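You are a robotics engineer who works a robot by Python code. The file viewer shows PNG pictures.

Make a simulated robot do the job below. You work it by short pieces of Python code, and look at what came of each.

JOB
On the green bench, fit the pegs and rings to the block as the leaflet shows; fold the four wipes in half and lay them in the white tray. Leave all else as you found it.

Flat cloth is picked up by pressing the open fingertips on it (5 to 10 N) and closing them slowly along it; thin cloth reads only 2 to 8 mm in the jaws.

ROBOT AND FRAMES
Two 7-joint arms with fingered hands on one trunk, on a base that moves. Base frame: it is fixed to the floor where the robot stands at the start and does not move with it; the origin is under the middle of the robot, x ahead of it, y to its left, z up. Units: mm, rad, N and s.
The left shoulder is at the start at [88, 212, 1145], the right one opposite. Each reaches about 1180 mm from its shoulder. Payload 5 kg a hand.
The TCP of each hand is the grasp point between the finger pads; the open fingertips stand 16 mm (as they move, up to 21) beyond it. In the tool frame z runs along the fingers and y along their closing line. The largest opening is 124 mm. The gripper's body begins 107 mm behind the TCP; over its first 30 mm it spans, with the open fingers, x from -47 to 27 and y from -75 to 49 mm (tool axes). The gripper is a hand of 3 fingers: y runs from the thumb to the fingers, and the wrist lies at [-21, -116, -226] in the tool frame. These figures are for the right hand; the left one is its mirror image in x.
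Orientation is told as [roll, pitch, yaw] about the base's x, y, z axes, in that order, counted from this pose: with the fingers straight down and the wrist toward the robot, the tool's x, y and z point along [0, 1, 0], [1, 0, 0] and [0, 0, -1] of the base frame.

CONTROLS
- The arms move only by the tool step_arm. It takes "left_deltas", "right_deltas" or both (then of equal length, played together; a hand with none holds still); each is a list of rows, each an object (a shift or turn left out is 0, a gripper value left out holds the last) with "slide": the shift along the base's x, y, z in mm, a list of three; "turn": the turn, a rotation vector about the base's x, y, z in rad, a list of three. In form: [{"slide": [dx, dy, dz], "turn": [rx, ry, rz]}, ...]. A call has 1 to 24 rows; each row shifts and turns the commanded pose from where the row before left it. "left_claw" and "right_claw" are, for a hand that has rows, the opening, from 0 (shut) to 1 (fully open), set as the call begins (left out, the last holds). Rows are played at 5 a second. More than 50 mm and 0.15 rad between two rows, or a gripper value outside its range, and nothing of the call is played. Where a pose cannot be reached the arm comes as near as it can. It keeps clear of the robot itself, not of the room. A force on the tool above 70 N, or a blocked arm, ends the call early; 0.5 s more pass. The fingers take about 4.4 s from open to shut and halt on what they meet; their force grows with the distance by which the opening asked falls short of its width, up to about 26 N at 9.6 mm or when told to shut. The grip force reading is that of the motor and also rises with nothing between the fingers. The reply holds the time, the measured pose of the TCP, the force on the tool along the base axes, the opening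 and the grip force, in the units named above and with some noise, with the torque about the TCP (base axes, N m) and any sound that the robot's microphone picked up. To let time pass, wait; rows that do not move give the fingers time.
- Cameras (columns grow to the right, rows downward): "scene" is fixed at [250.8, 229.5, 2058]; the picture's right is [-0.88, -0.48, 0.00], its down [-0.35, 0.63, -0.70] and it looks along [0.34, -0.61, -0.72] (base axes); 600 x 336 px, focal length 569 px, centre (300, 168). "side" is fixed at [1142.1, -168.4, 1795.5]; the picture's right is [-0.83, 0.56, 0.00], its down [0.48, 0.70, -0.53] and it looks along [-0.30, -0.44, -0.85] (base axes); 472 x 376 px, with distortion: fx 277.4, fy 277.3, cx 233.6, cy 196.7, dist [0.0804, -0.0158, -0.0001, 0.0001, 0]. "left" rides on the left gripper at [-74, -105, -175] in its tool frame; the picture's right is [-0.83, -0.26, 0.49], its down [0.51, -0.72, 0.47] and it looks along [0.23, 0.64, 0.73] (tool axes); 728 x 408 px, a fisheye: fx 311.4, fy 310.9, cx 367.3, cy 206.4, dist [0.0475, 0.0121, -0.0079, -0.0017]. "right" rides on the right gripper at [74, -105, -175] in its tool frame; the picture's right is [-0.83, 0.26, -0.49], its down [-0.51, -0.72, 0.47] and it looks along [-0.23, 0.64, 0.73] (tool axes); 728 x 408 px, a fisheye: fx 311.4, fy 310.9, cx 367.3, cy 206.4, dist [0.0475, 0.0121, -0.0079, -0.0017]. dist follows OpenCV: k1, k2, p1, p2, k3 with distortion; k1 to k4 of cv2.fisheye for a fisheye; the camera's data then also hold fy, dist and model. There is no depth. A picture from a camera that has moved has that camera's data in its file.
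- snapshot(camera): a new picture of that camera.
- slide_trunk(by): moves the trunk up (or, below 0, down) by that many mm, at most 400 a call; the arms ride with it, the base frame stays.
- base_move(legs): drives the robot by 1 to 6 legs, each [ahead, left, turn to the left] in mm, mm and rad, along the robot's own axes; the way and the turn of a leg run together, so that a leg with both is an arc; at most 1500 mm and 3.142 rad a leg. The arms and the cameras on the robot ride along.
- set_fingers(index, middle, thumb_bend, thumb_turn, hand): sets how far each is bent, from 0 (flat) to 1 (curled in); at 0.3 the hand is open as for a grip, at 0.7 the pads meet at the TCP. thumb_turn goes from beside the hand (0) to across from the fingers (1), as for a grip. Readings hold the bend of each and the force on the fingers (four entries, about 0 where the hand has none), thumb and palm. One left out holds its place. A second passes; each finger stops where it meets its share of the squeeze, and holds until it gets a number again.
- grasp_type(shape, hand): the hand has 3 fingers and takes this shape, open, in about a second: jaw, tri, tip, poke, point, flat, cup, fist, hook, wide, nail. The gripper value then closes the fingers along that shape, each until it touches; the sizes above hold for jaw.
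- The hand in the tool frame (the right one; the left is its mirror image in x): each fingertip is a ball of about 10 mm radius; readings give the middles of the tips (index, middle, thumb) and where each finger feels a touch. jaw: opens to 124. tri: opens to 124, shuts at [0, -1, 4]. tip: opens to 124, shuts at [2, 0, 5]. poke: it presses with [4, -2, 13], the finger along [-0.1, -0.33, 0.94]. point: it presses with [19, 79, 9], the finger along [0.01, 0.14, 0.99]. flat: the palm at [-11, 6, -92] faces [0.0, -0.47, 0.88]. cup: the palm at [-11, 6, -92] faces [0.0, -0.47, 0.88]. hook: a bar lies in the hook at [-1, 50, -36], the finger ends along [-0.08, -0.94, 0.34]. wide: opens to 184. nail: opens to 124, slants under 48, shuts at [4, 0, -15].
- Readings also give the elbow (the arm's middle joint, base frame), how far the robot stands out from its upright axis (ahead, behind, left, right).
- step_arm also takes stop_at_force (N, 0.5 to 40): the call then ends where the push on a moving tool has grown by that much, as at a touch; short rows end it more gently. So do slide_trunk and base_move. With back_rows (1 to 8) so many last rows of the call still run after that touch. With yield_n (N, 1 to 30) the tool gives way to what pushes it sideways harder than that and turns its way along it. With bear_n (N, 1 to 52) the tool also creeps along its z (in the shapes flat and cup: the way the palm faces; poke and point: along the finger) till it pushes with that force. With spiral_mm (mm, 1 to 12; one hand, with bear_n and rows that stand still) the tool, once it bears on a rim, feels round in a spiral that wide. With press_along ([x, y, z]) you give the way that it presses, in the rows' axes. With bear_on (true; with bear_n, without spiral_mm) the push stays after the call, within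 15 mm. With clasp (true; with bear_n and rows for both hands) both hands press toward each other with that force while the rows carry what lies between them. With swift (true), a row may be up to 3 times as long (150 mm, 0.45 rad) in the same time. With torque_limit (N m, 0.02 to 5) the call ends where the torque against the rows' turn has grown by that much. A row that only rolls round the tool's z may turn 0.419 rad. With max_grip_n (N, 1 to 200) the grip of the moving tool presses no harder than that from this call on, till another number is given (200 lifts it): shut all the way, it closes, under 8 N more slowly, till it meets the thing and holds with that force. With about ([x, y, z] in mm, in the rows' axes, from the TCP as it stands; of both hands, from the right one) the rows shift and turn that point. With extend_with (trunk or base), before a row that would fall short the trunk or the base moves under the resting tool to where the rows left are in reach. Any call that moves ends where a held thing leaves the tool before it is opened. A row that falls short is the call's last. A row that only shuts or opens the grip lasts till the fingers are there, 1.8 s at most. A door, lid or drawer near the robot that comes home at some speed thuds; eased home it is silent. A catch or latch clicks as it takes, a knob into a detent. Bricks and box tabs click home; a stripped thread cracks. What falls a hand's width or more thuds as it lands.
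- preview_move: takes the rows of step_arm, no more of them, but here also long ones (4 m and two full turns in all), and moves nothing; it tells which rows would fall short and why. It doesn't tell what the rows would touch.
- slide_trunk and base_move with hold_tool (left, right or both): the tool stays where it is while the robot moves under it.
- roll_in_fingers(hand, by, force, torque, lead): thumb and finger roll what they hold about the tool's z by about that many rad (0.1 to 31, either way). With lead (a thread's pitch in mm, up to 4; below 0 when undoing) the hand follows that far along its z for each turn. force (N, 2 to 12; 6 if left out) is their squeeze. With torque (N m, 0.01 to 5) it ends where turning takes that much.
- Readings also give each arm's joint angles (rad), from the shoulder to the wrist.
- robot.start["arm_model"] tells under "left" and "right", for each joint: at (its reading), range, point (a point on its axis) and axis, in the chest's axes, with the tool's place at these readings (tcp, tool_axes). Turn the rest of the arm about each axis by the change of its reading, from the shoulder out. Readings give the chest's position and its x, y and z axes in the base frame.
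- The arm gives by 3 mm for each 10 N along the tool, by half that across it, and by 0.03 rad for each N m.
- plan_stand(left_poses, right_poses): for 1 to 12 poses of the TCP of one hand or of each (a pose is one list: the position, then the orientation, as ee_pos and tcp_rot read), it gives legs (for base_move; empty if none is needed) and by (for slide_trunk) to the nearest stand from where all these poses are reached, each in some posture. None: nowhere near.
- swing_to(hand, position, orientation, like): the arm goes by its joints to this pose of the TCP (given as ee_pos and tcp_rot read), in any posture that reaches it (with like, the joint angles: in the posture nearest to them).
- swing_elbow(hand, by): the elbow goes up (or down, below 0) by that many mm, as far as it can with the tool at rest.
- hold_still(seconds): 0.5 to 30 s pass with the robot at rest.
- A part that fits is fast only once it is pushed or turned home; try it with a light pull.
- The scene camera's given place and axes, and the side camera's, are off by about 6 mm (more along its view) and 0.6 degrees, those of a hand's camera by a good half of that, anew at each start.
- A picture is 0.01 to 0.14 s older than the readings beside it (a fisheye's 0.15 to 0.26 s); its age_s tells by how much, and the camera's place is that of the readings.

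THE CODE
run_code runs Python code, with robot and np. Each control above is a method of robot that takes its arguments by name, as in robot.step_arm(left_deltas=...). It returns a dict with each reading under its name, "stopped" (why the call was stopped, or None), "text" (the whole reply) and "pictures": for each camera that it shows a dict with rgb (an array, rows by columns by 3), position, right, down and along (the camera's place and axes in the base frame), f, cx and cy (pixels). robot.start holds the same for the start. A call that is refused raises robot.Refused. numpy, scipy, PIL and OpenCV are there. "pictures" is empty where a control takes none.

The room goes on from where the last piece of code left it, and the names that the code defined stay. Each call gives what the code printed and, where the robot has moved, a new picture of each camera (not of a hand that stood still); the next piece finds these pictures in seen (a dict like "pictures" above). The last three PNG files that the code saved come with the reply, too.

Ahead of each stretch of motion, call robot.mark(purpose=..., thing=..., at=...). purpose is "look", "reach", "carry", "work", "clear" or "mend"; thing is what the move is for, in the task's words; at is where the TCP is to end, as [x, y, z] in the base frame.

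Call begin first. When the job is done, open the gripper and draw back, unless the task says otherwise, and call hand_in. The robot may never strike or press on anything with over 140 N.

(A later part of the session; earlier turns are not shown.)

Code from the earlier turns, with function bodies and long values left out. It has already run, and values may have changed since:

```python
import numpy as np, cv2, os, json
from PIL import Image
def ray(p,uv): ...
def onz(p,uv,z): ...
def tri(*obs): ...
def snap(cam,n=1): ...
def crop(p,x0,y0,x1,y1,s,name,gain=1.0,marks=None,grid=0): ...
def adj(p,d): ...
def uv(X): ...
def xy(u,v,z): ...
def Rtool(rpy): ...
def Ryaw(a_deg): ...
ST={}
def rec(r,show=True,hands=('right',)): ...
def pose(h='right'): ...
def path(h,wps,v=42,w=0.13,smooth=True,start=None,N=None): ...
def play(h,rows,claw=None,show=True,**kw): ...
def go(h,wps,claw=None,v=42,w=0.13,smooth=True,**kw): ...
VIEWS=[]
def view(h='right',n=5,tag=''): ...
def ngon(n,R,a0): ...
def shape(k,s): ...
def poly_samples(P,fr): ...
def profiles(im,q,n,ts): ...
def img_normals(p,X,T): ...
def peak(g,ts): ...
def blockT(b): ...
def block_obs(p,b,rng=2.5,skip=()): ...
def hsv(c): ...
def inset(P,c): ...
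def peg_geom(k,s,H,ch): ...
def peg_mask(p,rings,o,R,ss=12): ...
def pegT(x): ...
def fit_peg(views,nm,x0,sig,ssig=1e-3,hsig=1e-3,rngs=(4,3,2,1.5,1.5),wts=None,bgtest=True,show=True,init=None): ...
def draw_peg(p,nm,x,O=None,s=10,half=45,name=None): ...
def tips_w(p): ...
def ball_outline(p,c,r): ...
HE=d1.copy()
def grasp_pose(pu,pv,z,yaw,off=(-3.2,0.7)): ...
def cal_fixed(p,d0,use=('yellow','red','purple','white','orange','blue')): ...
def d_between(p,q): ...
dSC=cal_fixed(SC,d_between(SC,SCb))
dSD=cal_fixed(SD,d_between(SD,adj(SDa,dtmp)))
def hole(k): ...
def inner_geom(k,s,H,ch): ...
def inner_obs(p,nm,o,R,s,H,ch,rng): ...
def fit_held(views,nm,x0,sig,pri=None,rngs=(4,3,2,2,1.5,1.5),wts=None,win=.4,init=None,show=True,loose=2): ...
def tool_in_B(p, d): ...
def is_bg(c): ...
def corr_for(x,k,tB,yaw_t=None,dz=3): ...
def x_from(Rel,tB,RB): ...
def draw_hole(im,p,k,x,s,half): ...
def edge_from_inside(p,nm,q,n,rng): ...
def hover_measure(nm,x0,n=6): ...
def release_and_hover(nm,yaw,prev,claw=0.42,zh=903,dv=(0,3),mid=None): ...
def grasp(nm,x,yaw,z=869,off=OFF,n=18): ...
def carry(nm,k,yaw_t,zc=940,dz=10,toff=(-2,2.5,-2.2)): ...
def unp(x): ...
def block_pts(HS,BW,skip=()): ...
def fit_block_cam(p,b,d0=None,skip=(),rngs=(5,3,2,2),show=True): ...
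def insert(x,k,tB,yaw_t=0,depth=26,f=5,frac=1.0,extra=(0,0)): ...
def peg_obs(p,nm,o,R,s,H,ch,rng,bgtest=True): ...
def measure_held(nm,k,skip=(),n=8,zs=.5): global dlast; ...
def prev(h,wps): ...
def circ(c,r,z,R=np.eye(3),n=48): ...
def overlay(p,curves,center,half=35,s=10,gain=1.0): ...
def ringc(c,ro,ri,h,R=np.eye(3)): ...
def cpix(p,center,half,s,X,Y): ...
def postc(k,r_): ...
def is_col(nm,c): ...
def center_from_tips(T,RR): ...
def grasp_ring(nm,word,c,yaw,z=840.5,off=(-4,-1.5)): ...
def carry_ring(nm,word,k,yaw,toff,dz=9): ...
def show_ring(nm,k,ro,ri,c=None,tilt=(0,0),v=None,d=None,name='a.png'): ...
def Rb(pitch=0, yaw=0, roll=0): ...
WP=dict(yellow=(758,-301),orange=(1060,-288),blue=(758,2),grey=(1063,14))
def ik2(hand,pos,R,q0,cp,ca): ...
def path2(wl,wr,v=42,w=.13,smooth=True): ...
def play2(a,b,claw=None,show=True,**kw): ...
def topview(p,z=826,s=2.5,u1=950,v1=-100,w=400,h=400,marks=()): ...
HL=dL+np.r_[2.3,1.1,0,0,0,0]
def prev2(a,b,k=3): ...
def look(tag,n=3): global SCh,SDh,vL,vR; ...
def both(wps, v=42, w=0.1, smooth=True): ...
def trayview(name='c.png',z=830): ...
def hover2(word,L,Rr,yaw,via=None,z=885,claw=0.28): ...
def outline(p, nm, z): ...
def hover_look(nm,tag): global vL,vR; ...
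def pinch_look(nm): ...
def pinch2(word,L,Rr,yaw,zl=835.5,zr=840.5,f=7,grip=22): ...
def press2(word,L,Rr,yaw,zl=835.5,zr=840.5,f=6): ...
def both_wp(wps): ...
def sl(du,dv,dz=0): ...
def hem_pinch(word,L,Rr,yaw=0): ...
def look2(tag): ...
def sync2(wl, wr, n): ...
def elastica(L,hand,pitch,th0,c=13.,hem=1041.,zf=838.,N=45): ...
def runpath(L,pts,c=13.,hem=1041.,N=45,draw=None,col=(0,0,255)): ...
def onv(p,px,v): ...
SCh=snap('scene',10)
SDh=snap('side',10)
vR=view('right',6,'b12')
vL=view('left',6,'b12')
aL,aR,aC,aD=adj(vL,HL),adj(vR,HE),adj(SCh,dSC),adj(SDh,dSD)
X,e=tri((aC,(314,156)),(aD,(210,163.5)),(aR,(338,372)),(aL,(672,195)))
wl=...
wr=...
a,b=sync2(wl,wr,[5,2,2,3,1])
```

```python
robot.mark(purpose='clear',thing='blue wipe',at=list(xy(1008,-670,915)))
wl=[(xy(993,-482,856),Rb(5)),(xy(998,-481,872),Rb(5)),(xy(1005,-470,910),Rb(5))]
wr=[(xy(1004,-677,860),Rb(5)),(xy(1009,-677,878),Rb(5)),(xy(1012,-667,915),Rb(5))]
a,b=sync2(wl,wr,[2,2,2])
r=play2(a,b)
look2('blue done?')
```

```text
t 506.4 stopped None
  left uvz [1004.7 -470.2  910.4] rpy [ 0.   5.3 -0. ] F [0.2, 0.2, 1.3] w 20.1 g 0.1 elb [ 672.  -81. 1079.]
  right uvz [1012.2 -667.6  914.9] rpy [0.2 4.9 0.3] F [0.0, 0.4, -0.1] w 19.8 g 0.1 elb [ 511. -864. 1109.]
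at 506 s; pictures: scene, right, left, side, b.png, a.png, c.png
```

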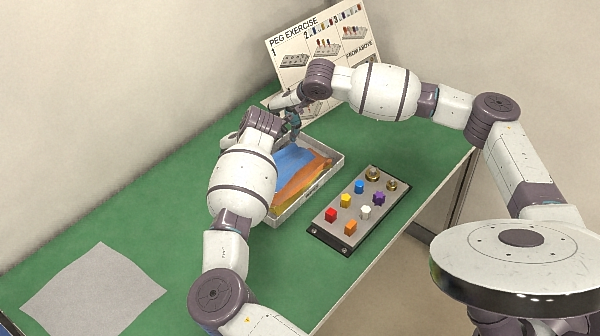

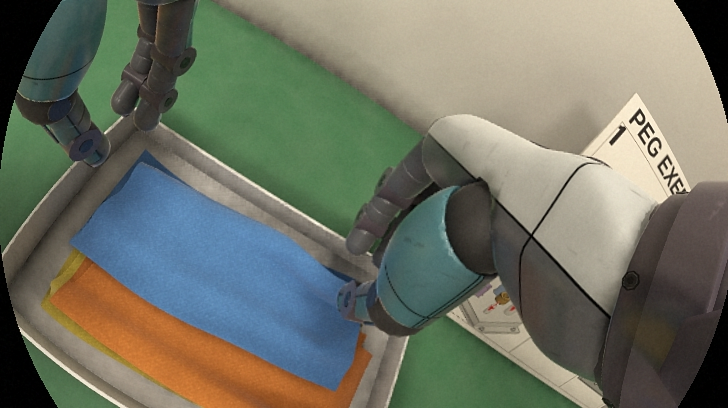

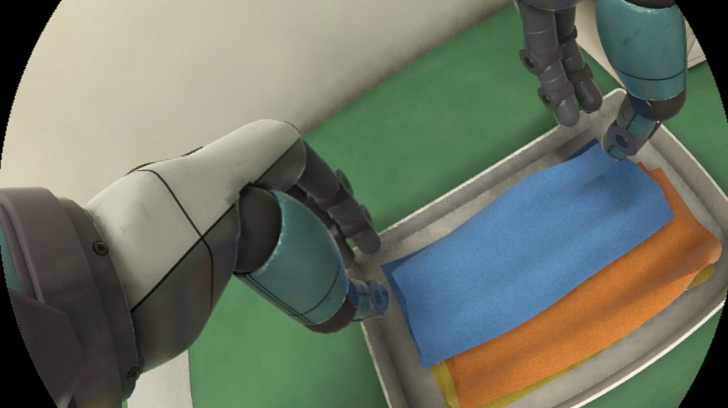

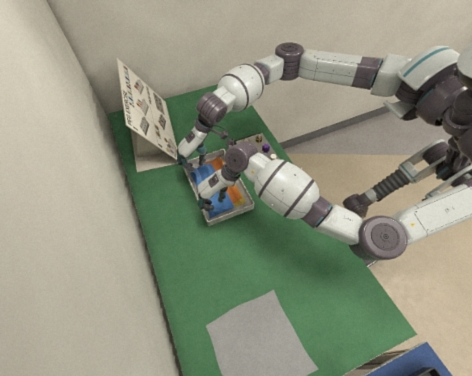

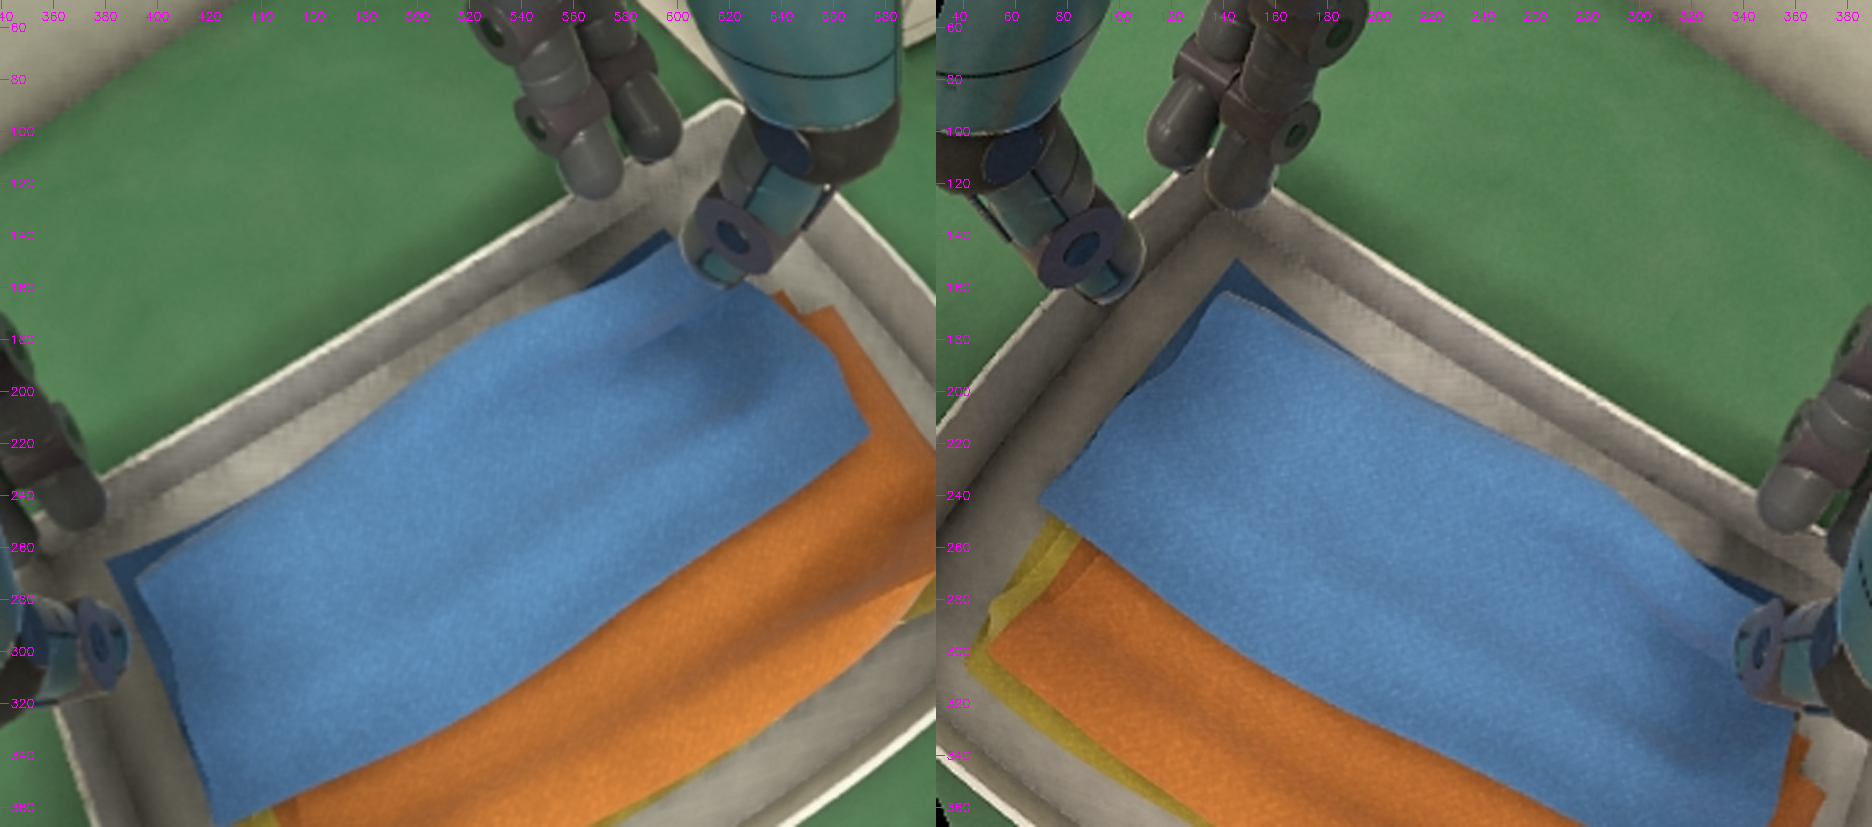

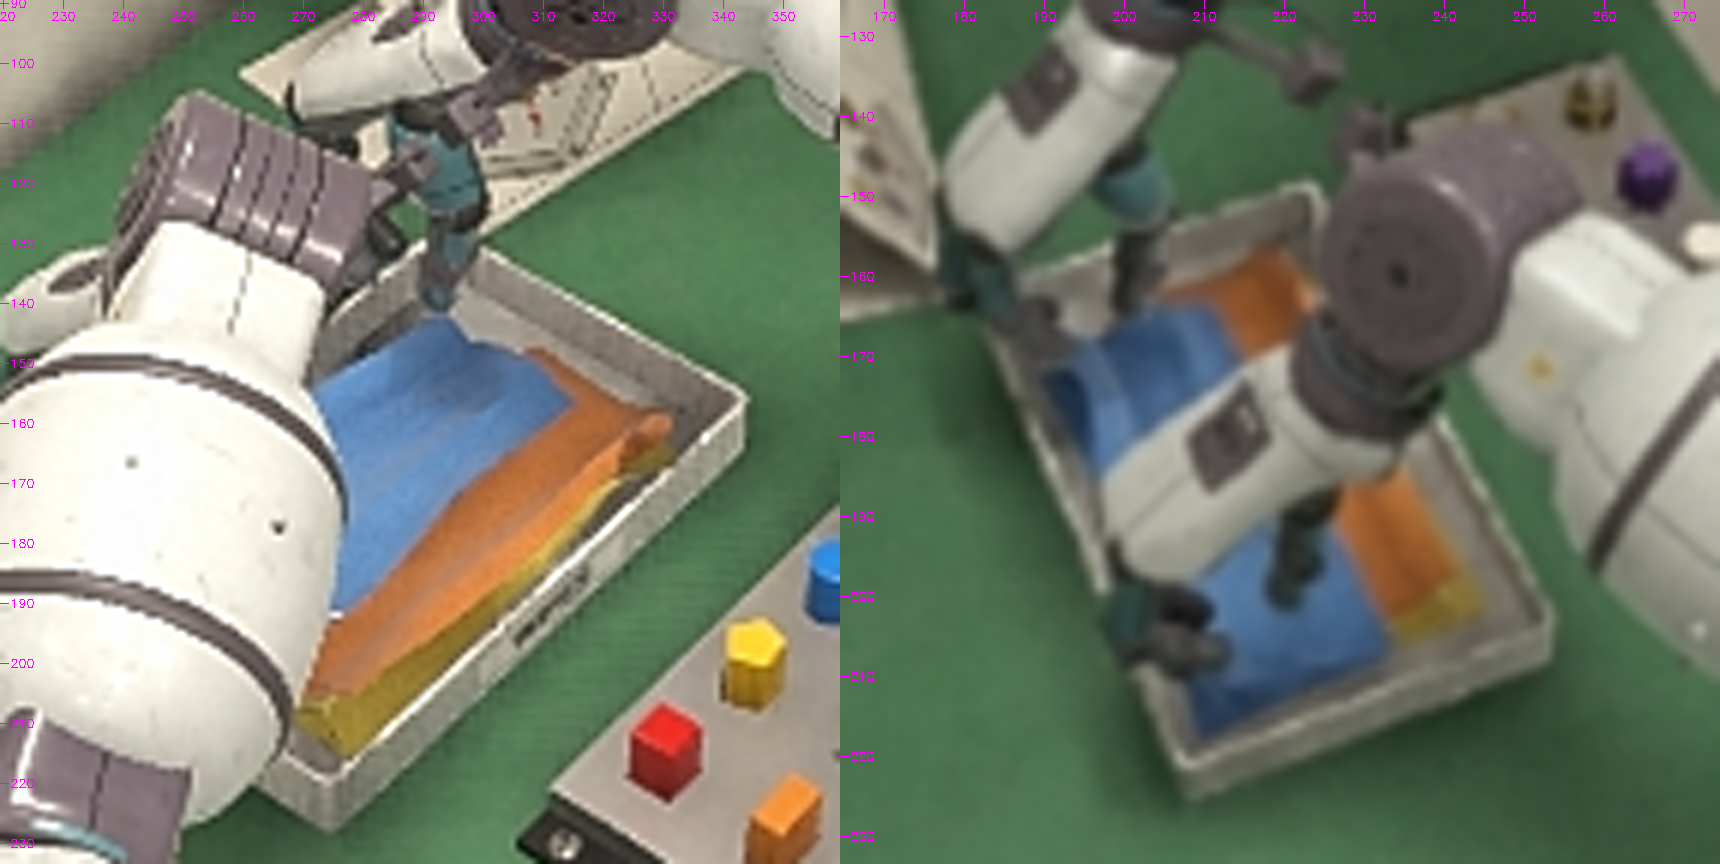

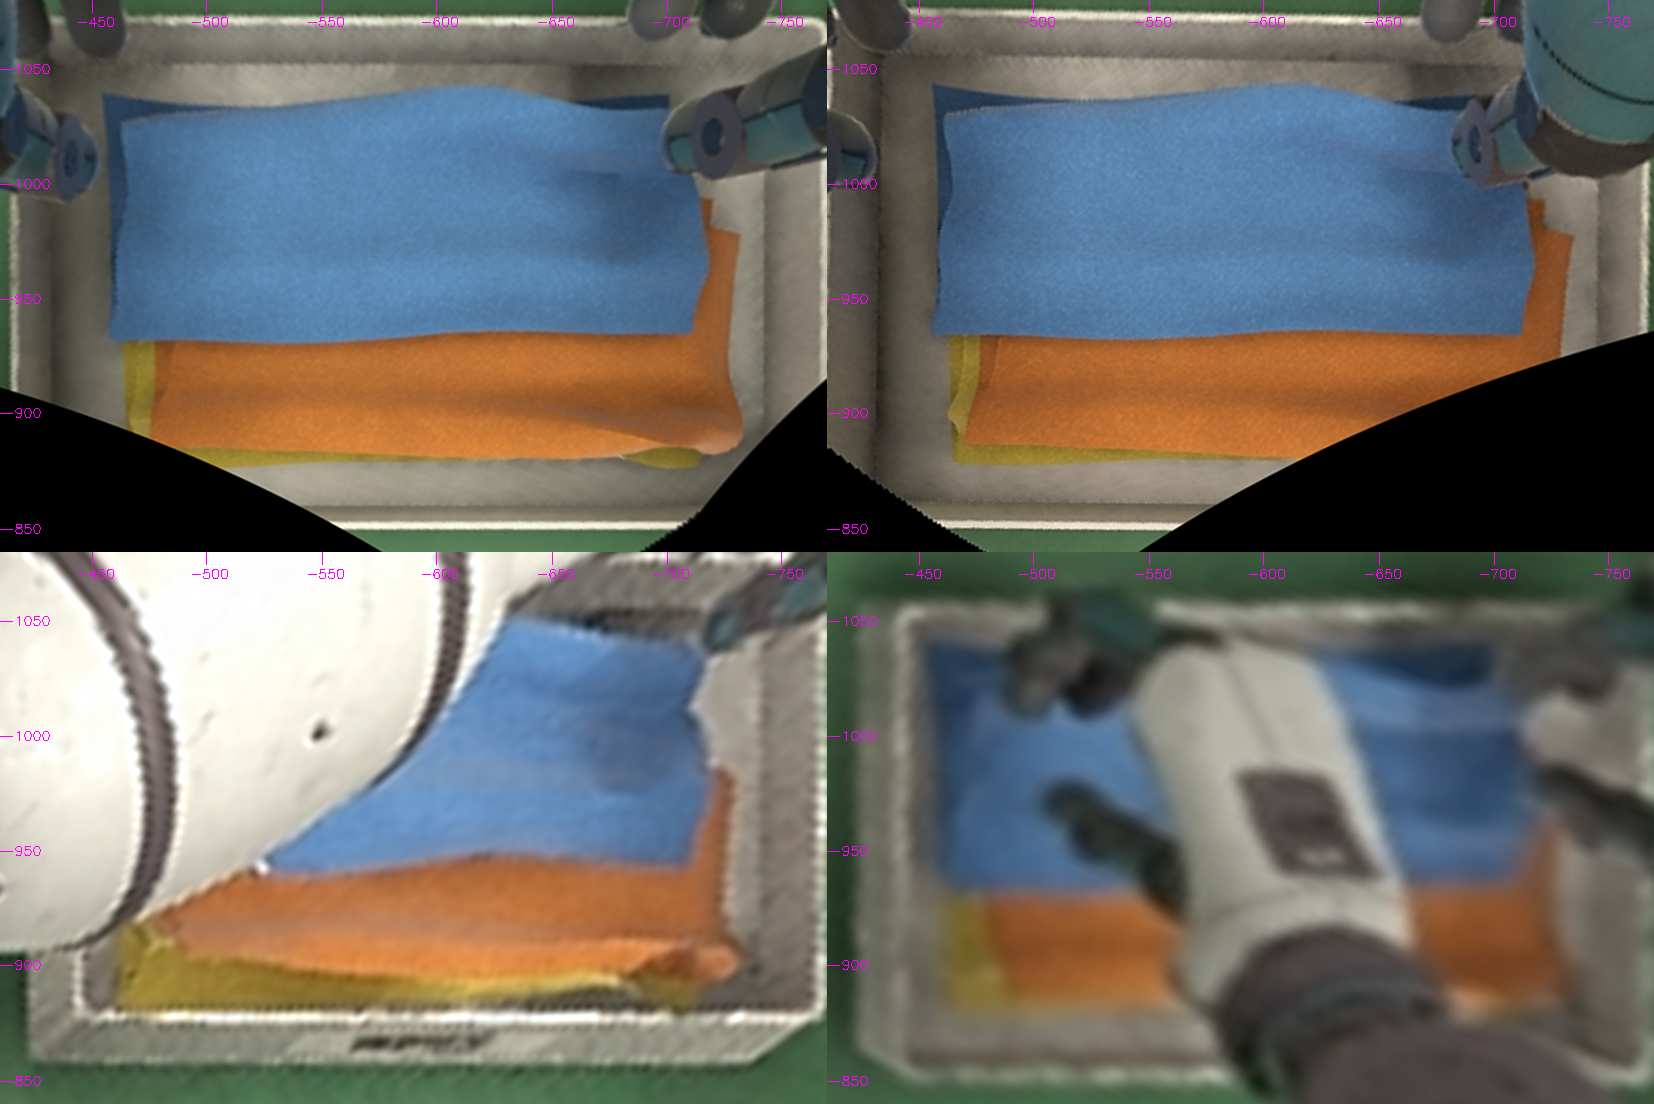

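```python
vR=view('right',8,'b13'); vL=view('left',8,'b13'); SCh=snap('scene',8); SDh=snap('side',8)
def enh(im):
    im=im.astype(float); return np.clip((im-im.mean((0,1)))*2.2+140,0,255).astype(np.uint8)
Image.fromarray(np.vstack([np.hstack([enh(crop(vL,370,240,450,320,7,None)),enh(crop(vR,110,140,190,220,7,None)),enh(crop(vL,545,120,625,200,7,None))]),np.hstack([enh(crop(vR,290,240,370,320,7,None)),enh(crop(SCh,280,130,320,170,14,None)),enh(crop(SDh,182,155,222,195,14,None))])])).save('a.png')
p0=robot.start['pictures']
Image.fromarray(np.hstack([topview(adj(p0['scene'],dSC),z=826,u1=1250,v1=200,w=700,h=680,s=1.3),topview(adj(p0['side'],dSD),z=826,u1=1250,v1=200,w=700,h=680,s=1.3)])).save('b.png')
print(WP)
```

```text
{'yellow': (758, -301), 'orange': (1060, -288), 'blue': (850, -278), 'grey': (1063, 14)}
at 506 s; pictures: a.png, b.png
```

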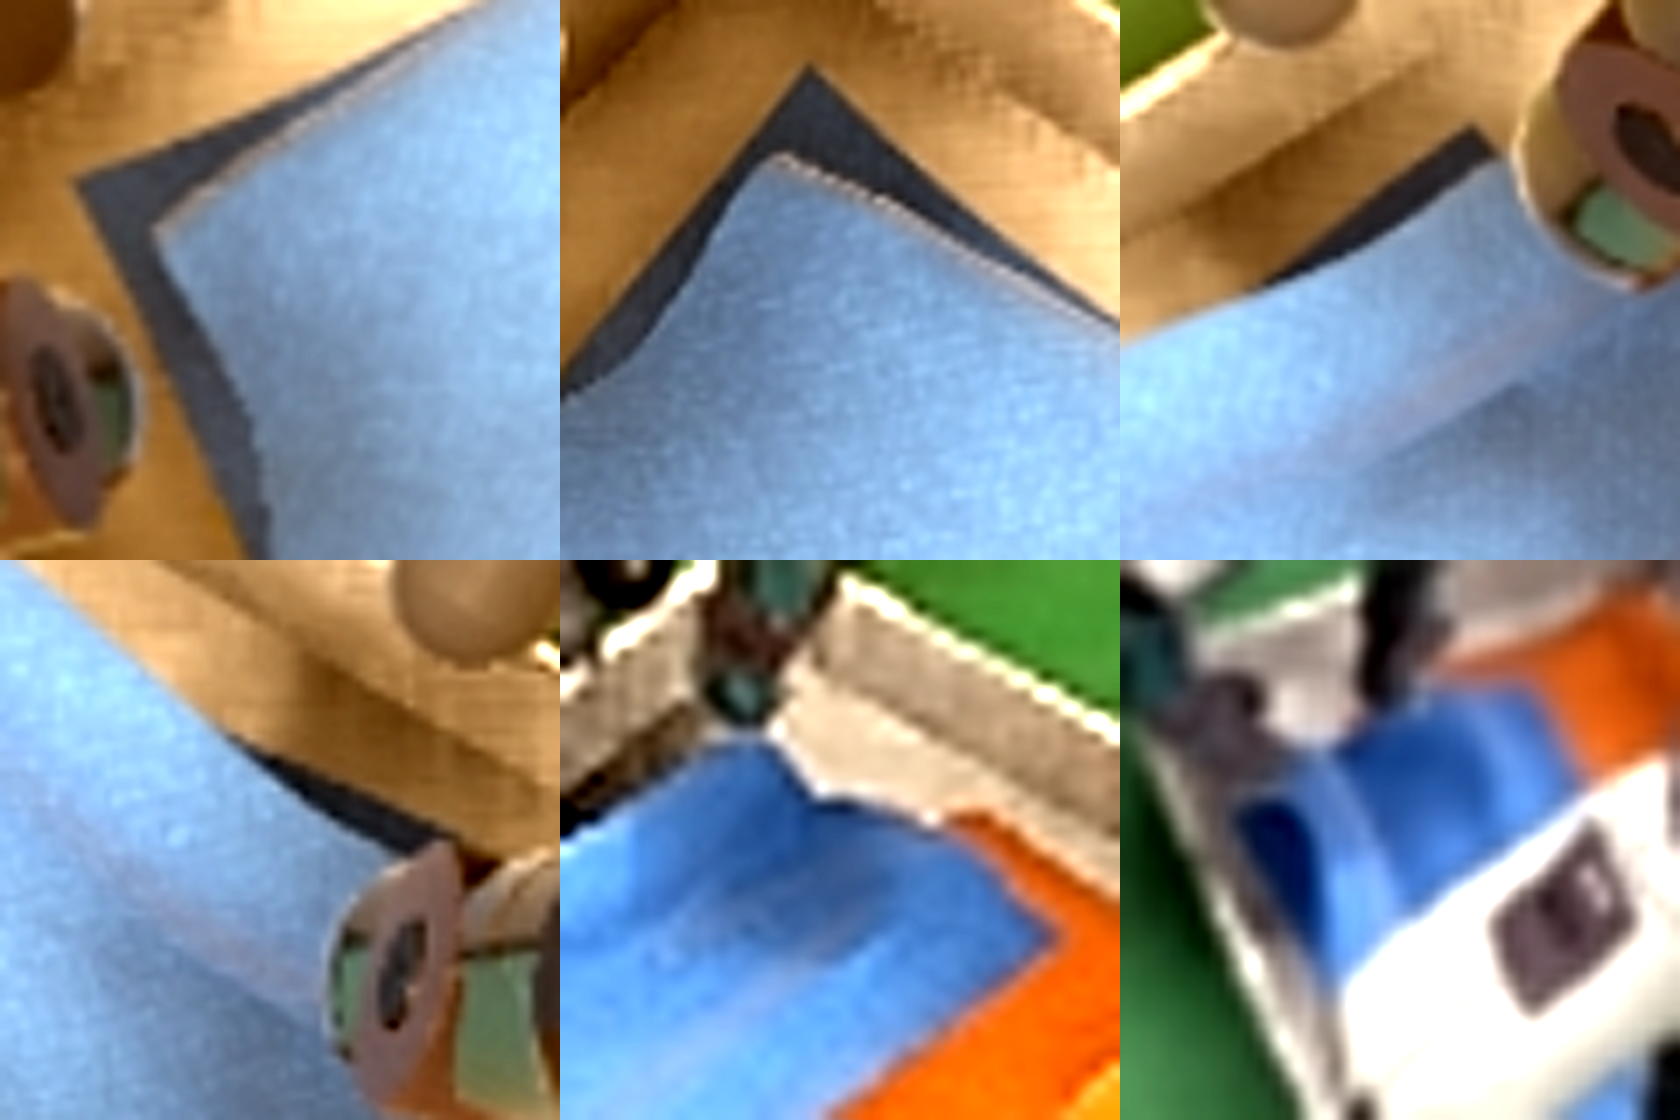

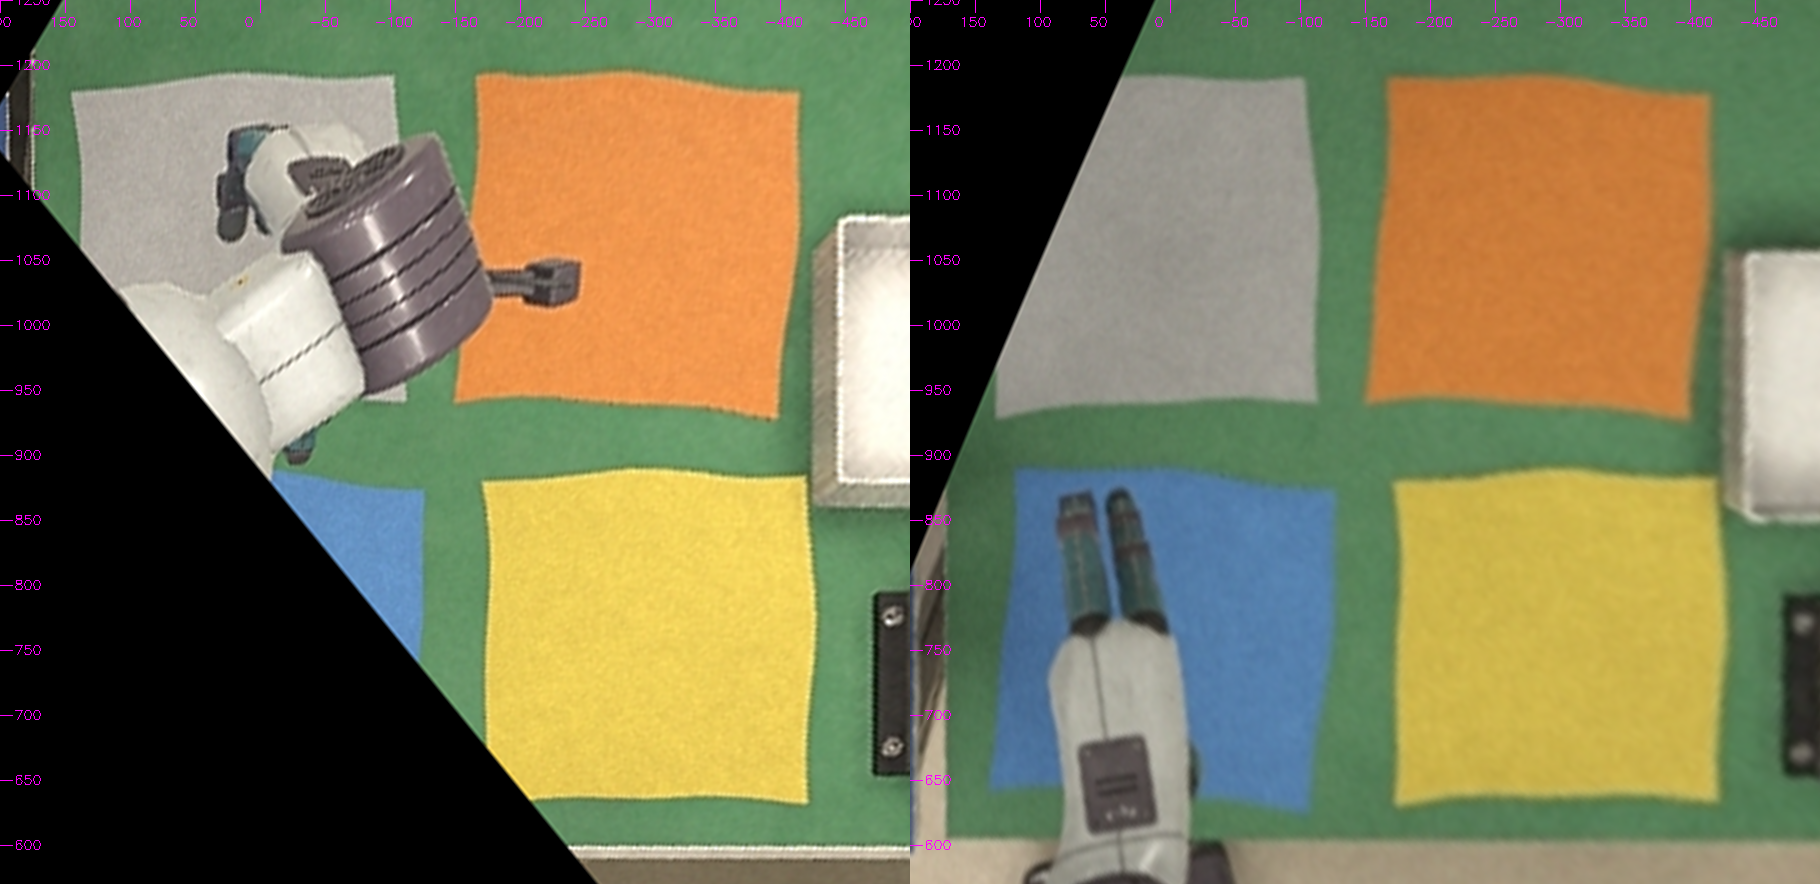

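```python
robot.mark(purpose='reach',thing='grey wipe',at=list(xy(1108,-235,890)))
rows=path('left',[(xy(1050,-370,912),Rb(3)),(xy(1108,-235,888),Rb(3))],v=36)
r=play('left',rows)
vL=view('left',8,'b14'); SCh=snap('scene',8); SDh=snap('side',8)
Image.fromarray(crop(vL,500,60,728,330,4,None,gain=1.3,grid=20)).save('a.png')
Image.fromarray(np.hstack([crop(SCh,222,125,332,215,9,None,gain=1.4,grid=10),crop(SDh,178,140,268,230,9,None,gain=1.5,grid=10)])).save('b.png')
```

```text
t 508.8 stopped None
  left uvz [1107.6 -234.7  887.1] rpy [ 0.2  3.1 -0. ] F [-0.6, -0.1, 1.5] w 20.1 g 0.1 elb [ 652.   51. 1072.]
at 509 s; pictures: scene, left, side, a.png, b.png
```

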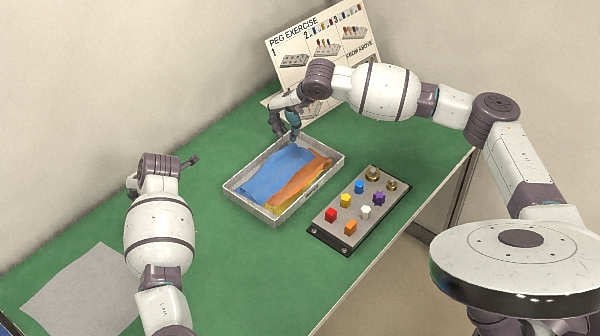

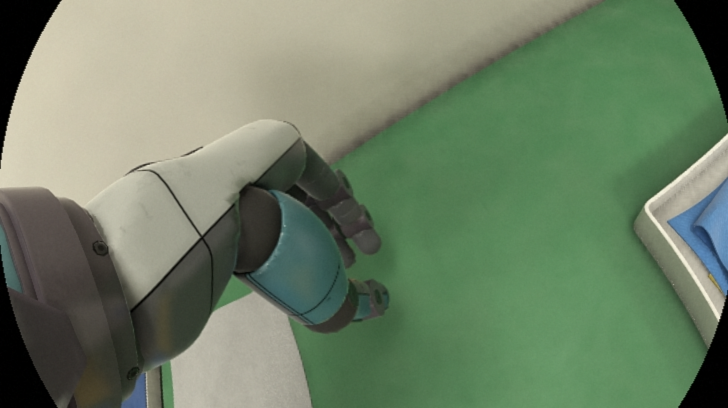

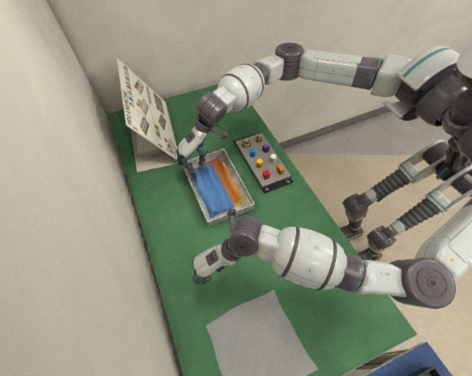

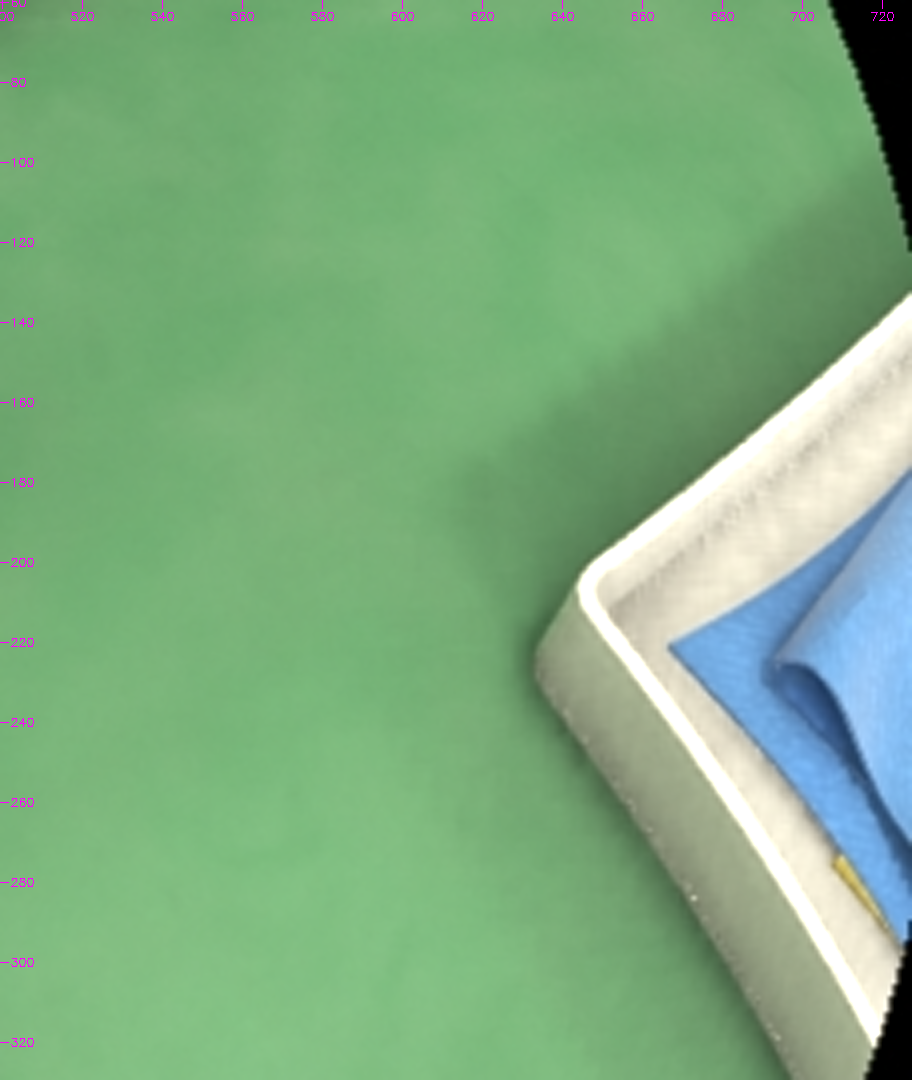

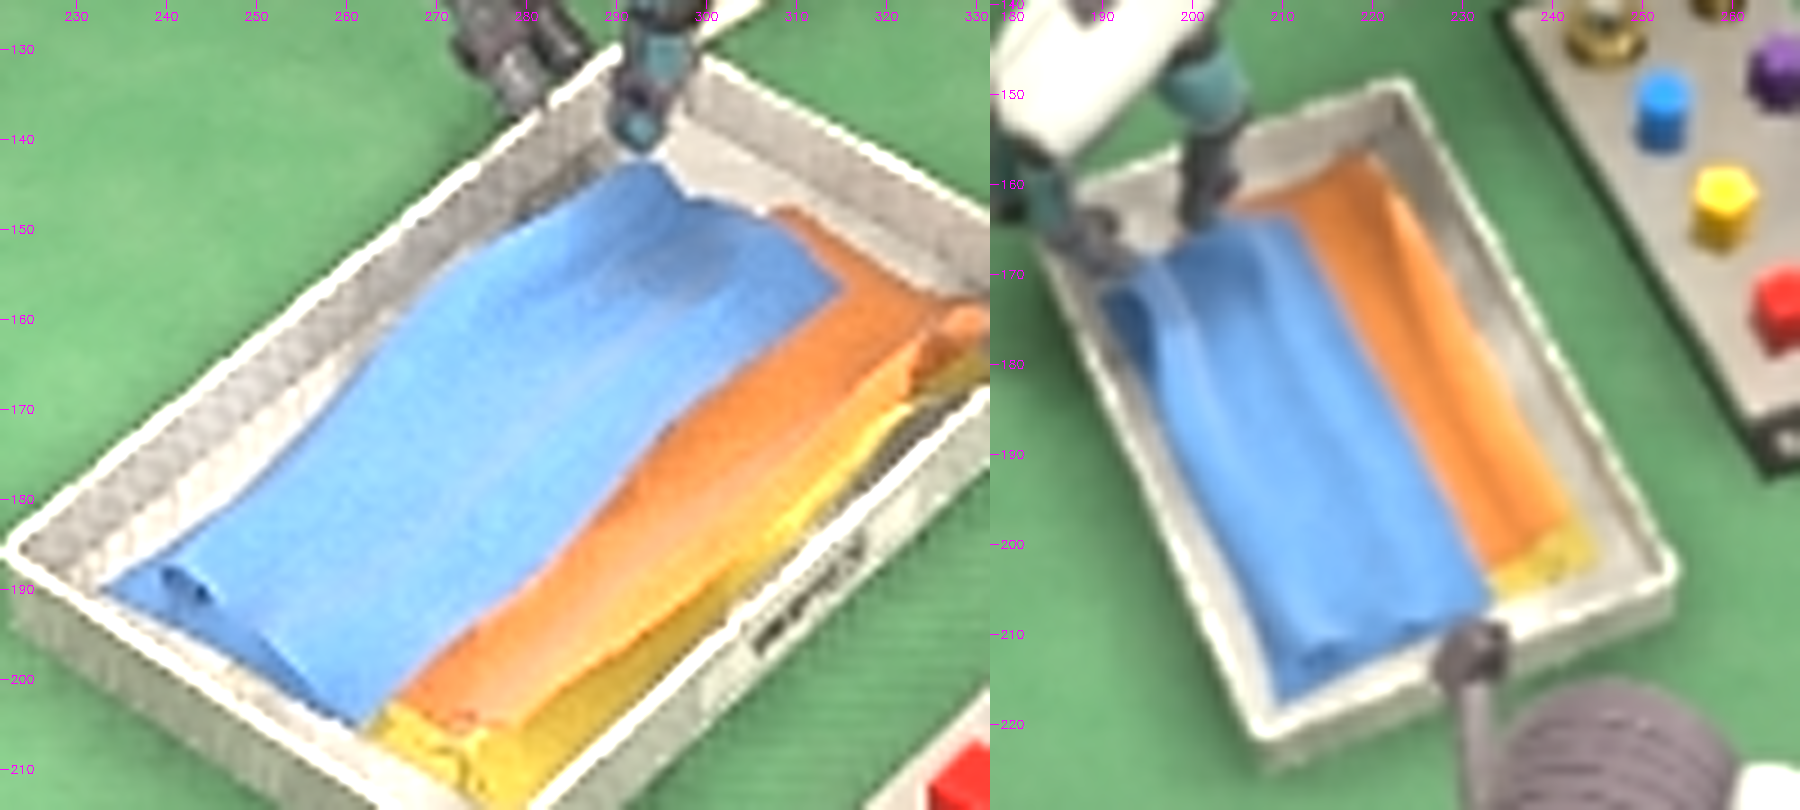

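```python
aL,aC,aD=adj(vL,HL),adj(SCh,dSC),adj(SDh,dSD)
vR=view('right',6,'b14'); aR=adj(vR,HE)
Image.fromarray(crop(vL,655,195,728,305,11,None,gain=1.5,grid=10)).save('a.png')
print('bottom corner',uv(onz(aL,(666.5,221.5),829)).round(1))
for v in(-462,-467):
    print(v,onv(aL,[(691,228),(694,225),(700,226),(706,232),(710,243),(715,255),(727,272),(693,233),(703,243),(712,252)],v).round(0).tolist())
Image.fromarray(np.hstack([topview(aR,z=840,u1=1070,v1=-420,w=340,h=220,s=3),])).save('b.png')
X,e=tri((aC,(294,142.5)),(aD,(196,168))); print('right hood',uv(X).round(1),e)
X,e=tri((aC,(298,146.5)),(aD,(199,167))); print('right valley',uv(X).round(1),e)
X,e=tri((aC,(271,154)),(aD,(197,187))); print('mid edge',uv(X).round(1),e)
```

```text
bottom corner [[1038.3 -447.8  829. ]]
-462 [[1023.0, -462.0, 829.0], [1022.0, -462.0, 834.0], [1019.0, -462.0, 840.0], [1012.0, -462.0, 842.0], [1004.0, -462.0, 838.0], [995.0, -462.0, 834.0], [980.0, -462.0, 835.0], [1019.0, -462.0, 827.0], [1008.0, -462.0, 830.0], [998.0, -462.0, 833.0]]
-467 [[1023.0, -467.0, 821.0], [1023.0, -467.0, 827.0], [1019.0, -467.0, 833.0], [1013.0, -467.0, 834.0], [1004.0, -467.0, 830.0], [995.0, -467.0, 826.0], [979.0, -467.0, 827.0], [1019.0, -467.0, 819.0], [1008.0, -467.0, 822.0], [998.0, -467.0, 825.0]]
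right hood [1010.3 -687.5  862.1] [1.6, 1.6]
right valley [ 995.8 -690.5  854.5] [0.6, 0.6]
mid edge [1037.7 -608.   850.3] [7.2, 7.2]
at 509 s; pictures: a.png, b.png
```

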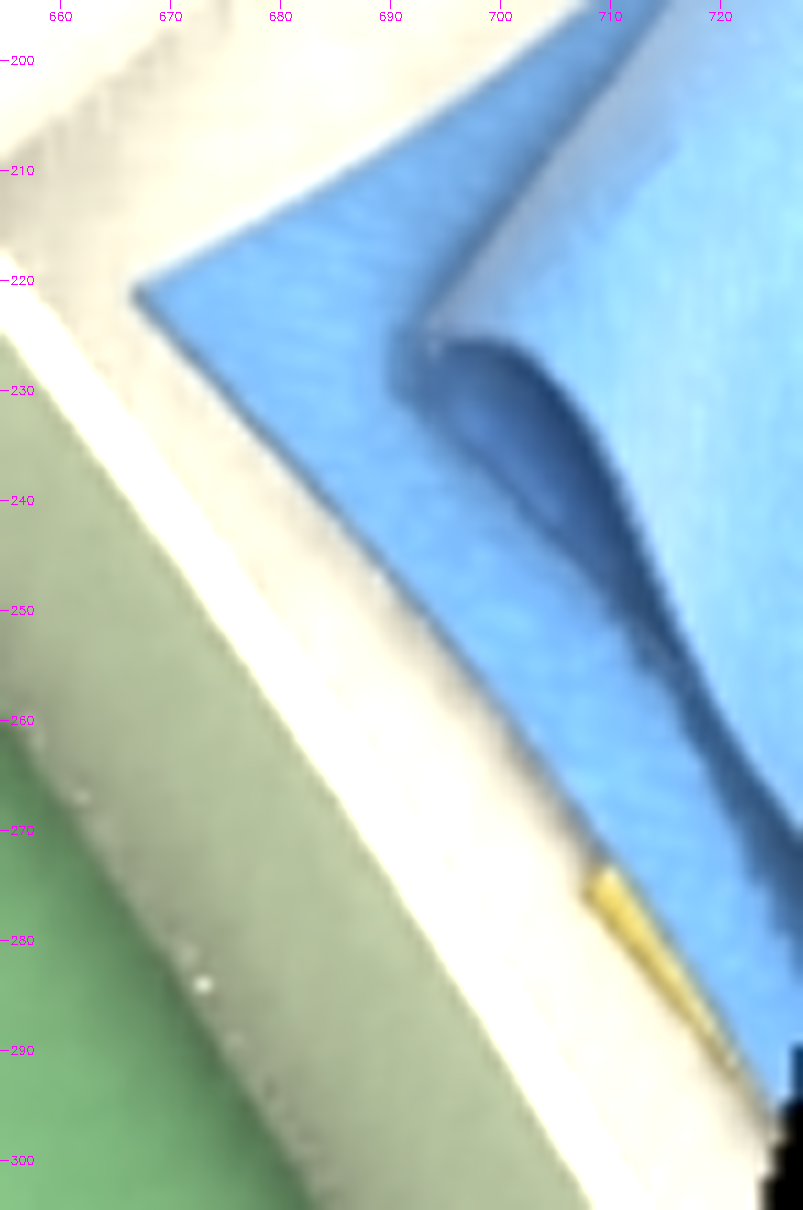

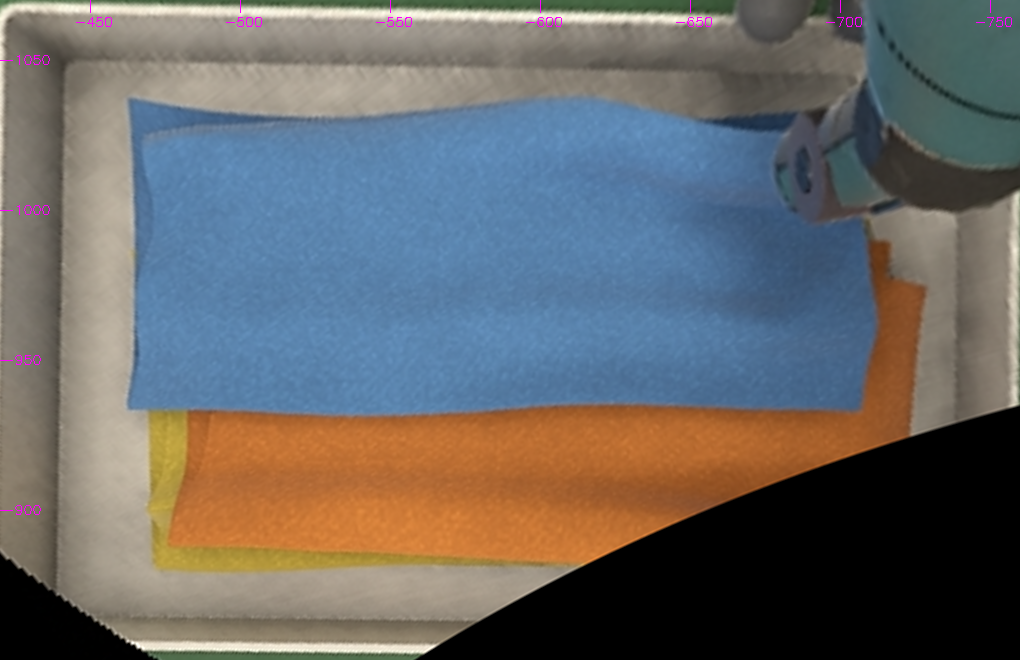

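```python
print([(i,v['tag']) for i,v in enumerate(VIEWS)][-22:])
vs=[v for v in VIEWS if v['tag']=='lay blue12']
A,B=vs[0],vs[1]
Image.fromarray(np.hstack([crop(B,30,30,160,230,5,None,gain=1.5,grid=10),crop(A,290,120,420,320,5,None,gain=1.5,grid=10)])).save('a.png')
print(A['tips'],A['tcp'],A['rpy'])
```

```text
[(171, 'lay blue7'), (172, 'lay blue7'), (173, 'lay blue8'), (174, 'lay blue8'), (175, 'lay blue9'), (176, 'lay blue9'), (177, 'lay blue10'), (178, 'lay blue10'), (179, 'lay blue11'), (180, 'lay blue11'), (181, 'lay blue12'), (182, 'lay blue12'), (183, 'b12'), (184, 'b12'), (185, 'blue stroke'), (186, 'blue stroke'), (187, 'blue done?'), (188, 'blue done?'), (189, 'b13'), (190, 'b13'), (191, 'b14'), (192, 'b14')]
[[ -9.2  20.5   5. ]
 [ 14.2  19.8   5.1]
 [ -0.2 -22.2   3.8]] [ 856.1 -657.9  899.8] [-0.002 -0.473 -0.195]
at 509 s; pictures: a.png
```

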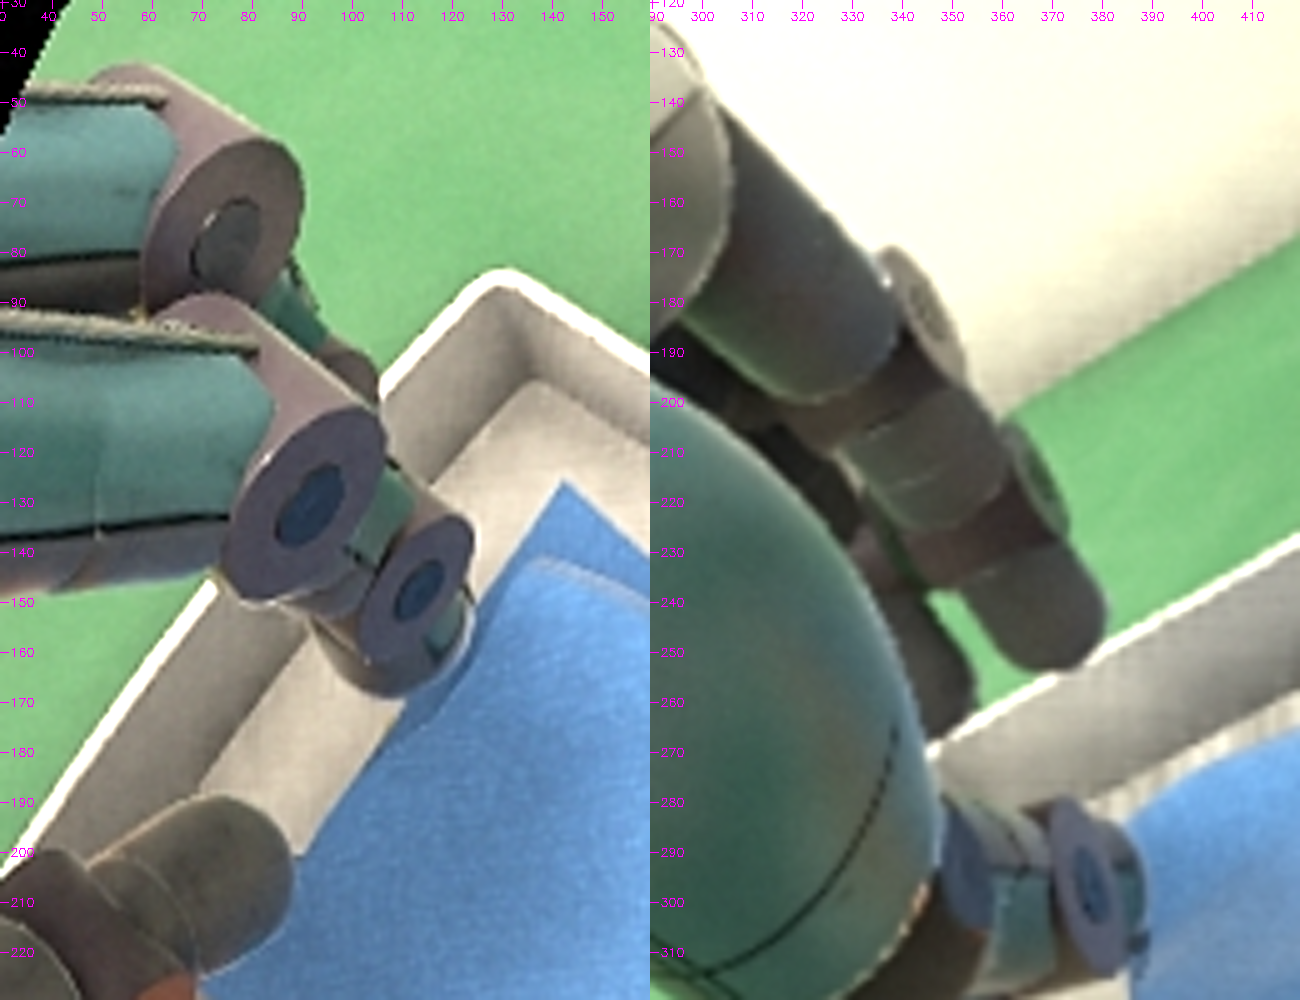

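```python
Rt=Rtool(A['rpy'])
def intool(p,px,x):
    d=ray(p,px)@Rt; o=(np.array(p['position'])-p['tcp'])@Rt; t=(x-o[0])/d[:,0]; return (o+d*t[:,None]).round(1)
print('tip',intool(A,(366,241),-9.2),'distal joint',intool(A,(367,215),-20),'mid joint',intool(A,(345,181),-20),'thumb joint',intool(A,(378,297),-12))
Bq=adj(B,HE)
for nm,pa,pb in(('distal',(367,215),(113,148)),('mid',(345,181),(91,130)),('tip',(366,241),(108,154))):
    X,e=tri((adj(A,HL),pa),(Bq,pb)); print(nm,((X-A['tcp'])@Rt).round(1),e)
```

```text
tip [[-9.2 22.9  2.4]] distal joint [[-20.   35.1  -7.8]] mid joint [[-20.   55.  -29.1]] thumb joint [[-12.  -30.1 -15.9]]
distal [-18.2  32.8  -7.8] [0.7, 0.7]
mid [-21.3  42.9 -38.7] [1.2, 1.2]
tip [-6.4 23.4  7.1] [0.1, 0.1]
at 509 s; pictures: none, as the robot has not moved
```

```python
robot.mark(purpose='mend',thing='blue wipe',at=list(xy(958,-683,855)))
wl=[(xy(1045,-385,900),Rb(1)),(xy(985,-478,893),Rb(0)),(xy(974,-487,875),Rb(0)),(xy(974,-487,858),Rb(0))]
wr=[(xy(1000,-672,912),Rb(3)),(xy(978,-682,898),Rb(0)),(xy(972,-683,880),Rb(0)),(xy(972,-683,863),Rb(0))]
a,b=sync2(wl,wr,[4,3,2,2]); prev2(a,b)
r=play2(a,b)
r=play2([{}]*6,[{}]*6,bear_n=3)
print(r['text'][-700:])
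```

```text
13 every row is in reach
left fingertips at the last pose, as now bent (base frame): [[881.0, -677.0, 854.0], [886.0, -653.0, 854.0], [842.0, -660.0, 854.0]]
right fingertips at the last pose, as now bent (base frame): [[845.0, -851.0, 858.0], [842.0, -874.0, 858.0], [803.0, -852.0, 859.0]]
t 511.9 stopped None
  left uvz [ 974.3 -486.7  858.2] rpy [ 0.2 -0.1  0.2] F [-0.4, 0.0, 0.9] w 20.1 g 0.1 elb [ 665.  -69. 1043.]
  right uvz [ 972.  -682.4  862.6] rpy [ 0.1 -0.1 -0.1] F [-0.2, 0.5, 0.0] w 19.8 g 0.0 elb [ 459. -901. 1086.]
t 513.4 stopped None
  left uvz [ 974.3 -486.6  854.8] rpy [ 0.1 -0.1  0.2] F [-0.6, -0.2, 1.2] w 20.1 g 0.0 elb [ 665.  -69. 1041.]
  right uvz [ 972.2 -682.6  855.7] rpy [ 0.1 -0.1 -0.1] F [0.0, 0.4, 0.2] w 19.8 g 0.1 elb [ 459. -901. 1084.]
right_grip_force: 0.1
right_shape: jaw
right_bend: [0.63, 0.63, 0.64, 1.0]
right_finger forces: [0.1, 0.1, 0.0, 0.0, 0.0, 0.0]
right_fingertips: [[8.7, 20.5, 4.7], [-14.8, 20.6, 5.3], [0.3, -20.7, 4.0]]
right_joint angles: [1.88, 1.044, -1.337, 1.602, 1.066, -1.031, 0.646]
right_elbow: [279.0, -971.9, 1084.0]
left joints allow a turn about the tool's z of: [2.094, -1.396]
right joints allow a turn about the tool's z of: [0.698, -2.967]
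trunk travel left (down, up): [-340.0, 224.0]
robot x, y, heading: [48.6, -305.1, -0.189]
stands out: [940.0, 290.0, 310.0, 690.0]
chest position: [121.1, -321.3, 1158.1]
chest axes: [[0.8222, -0.1611, -0.5459], [0.1923, 0.9813, 0.0], [0.5357, -0.105, 0.8379]]
at 513 s; pictures: scene, right, left, side
```

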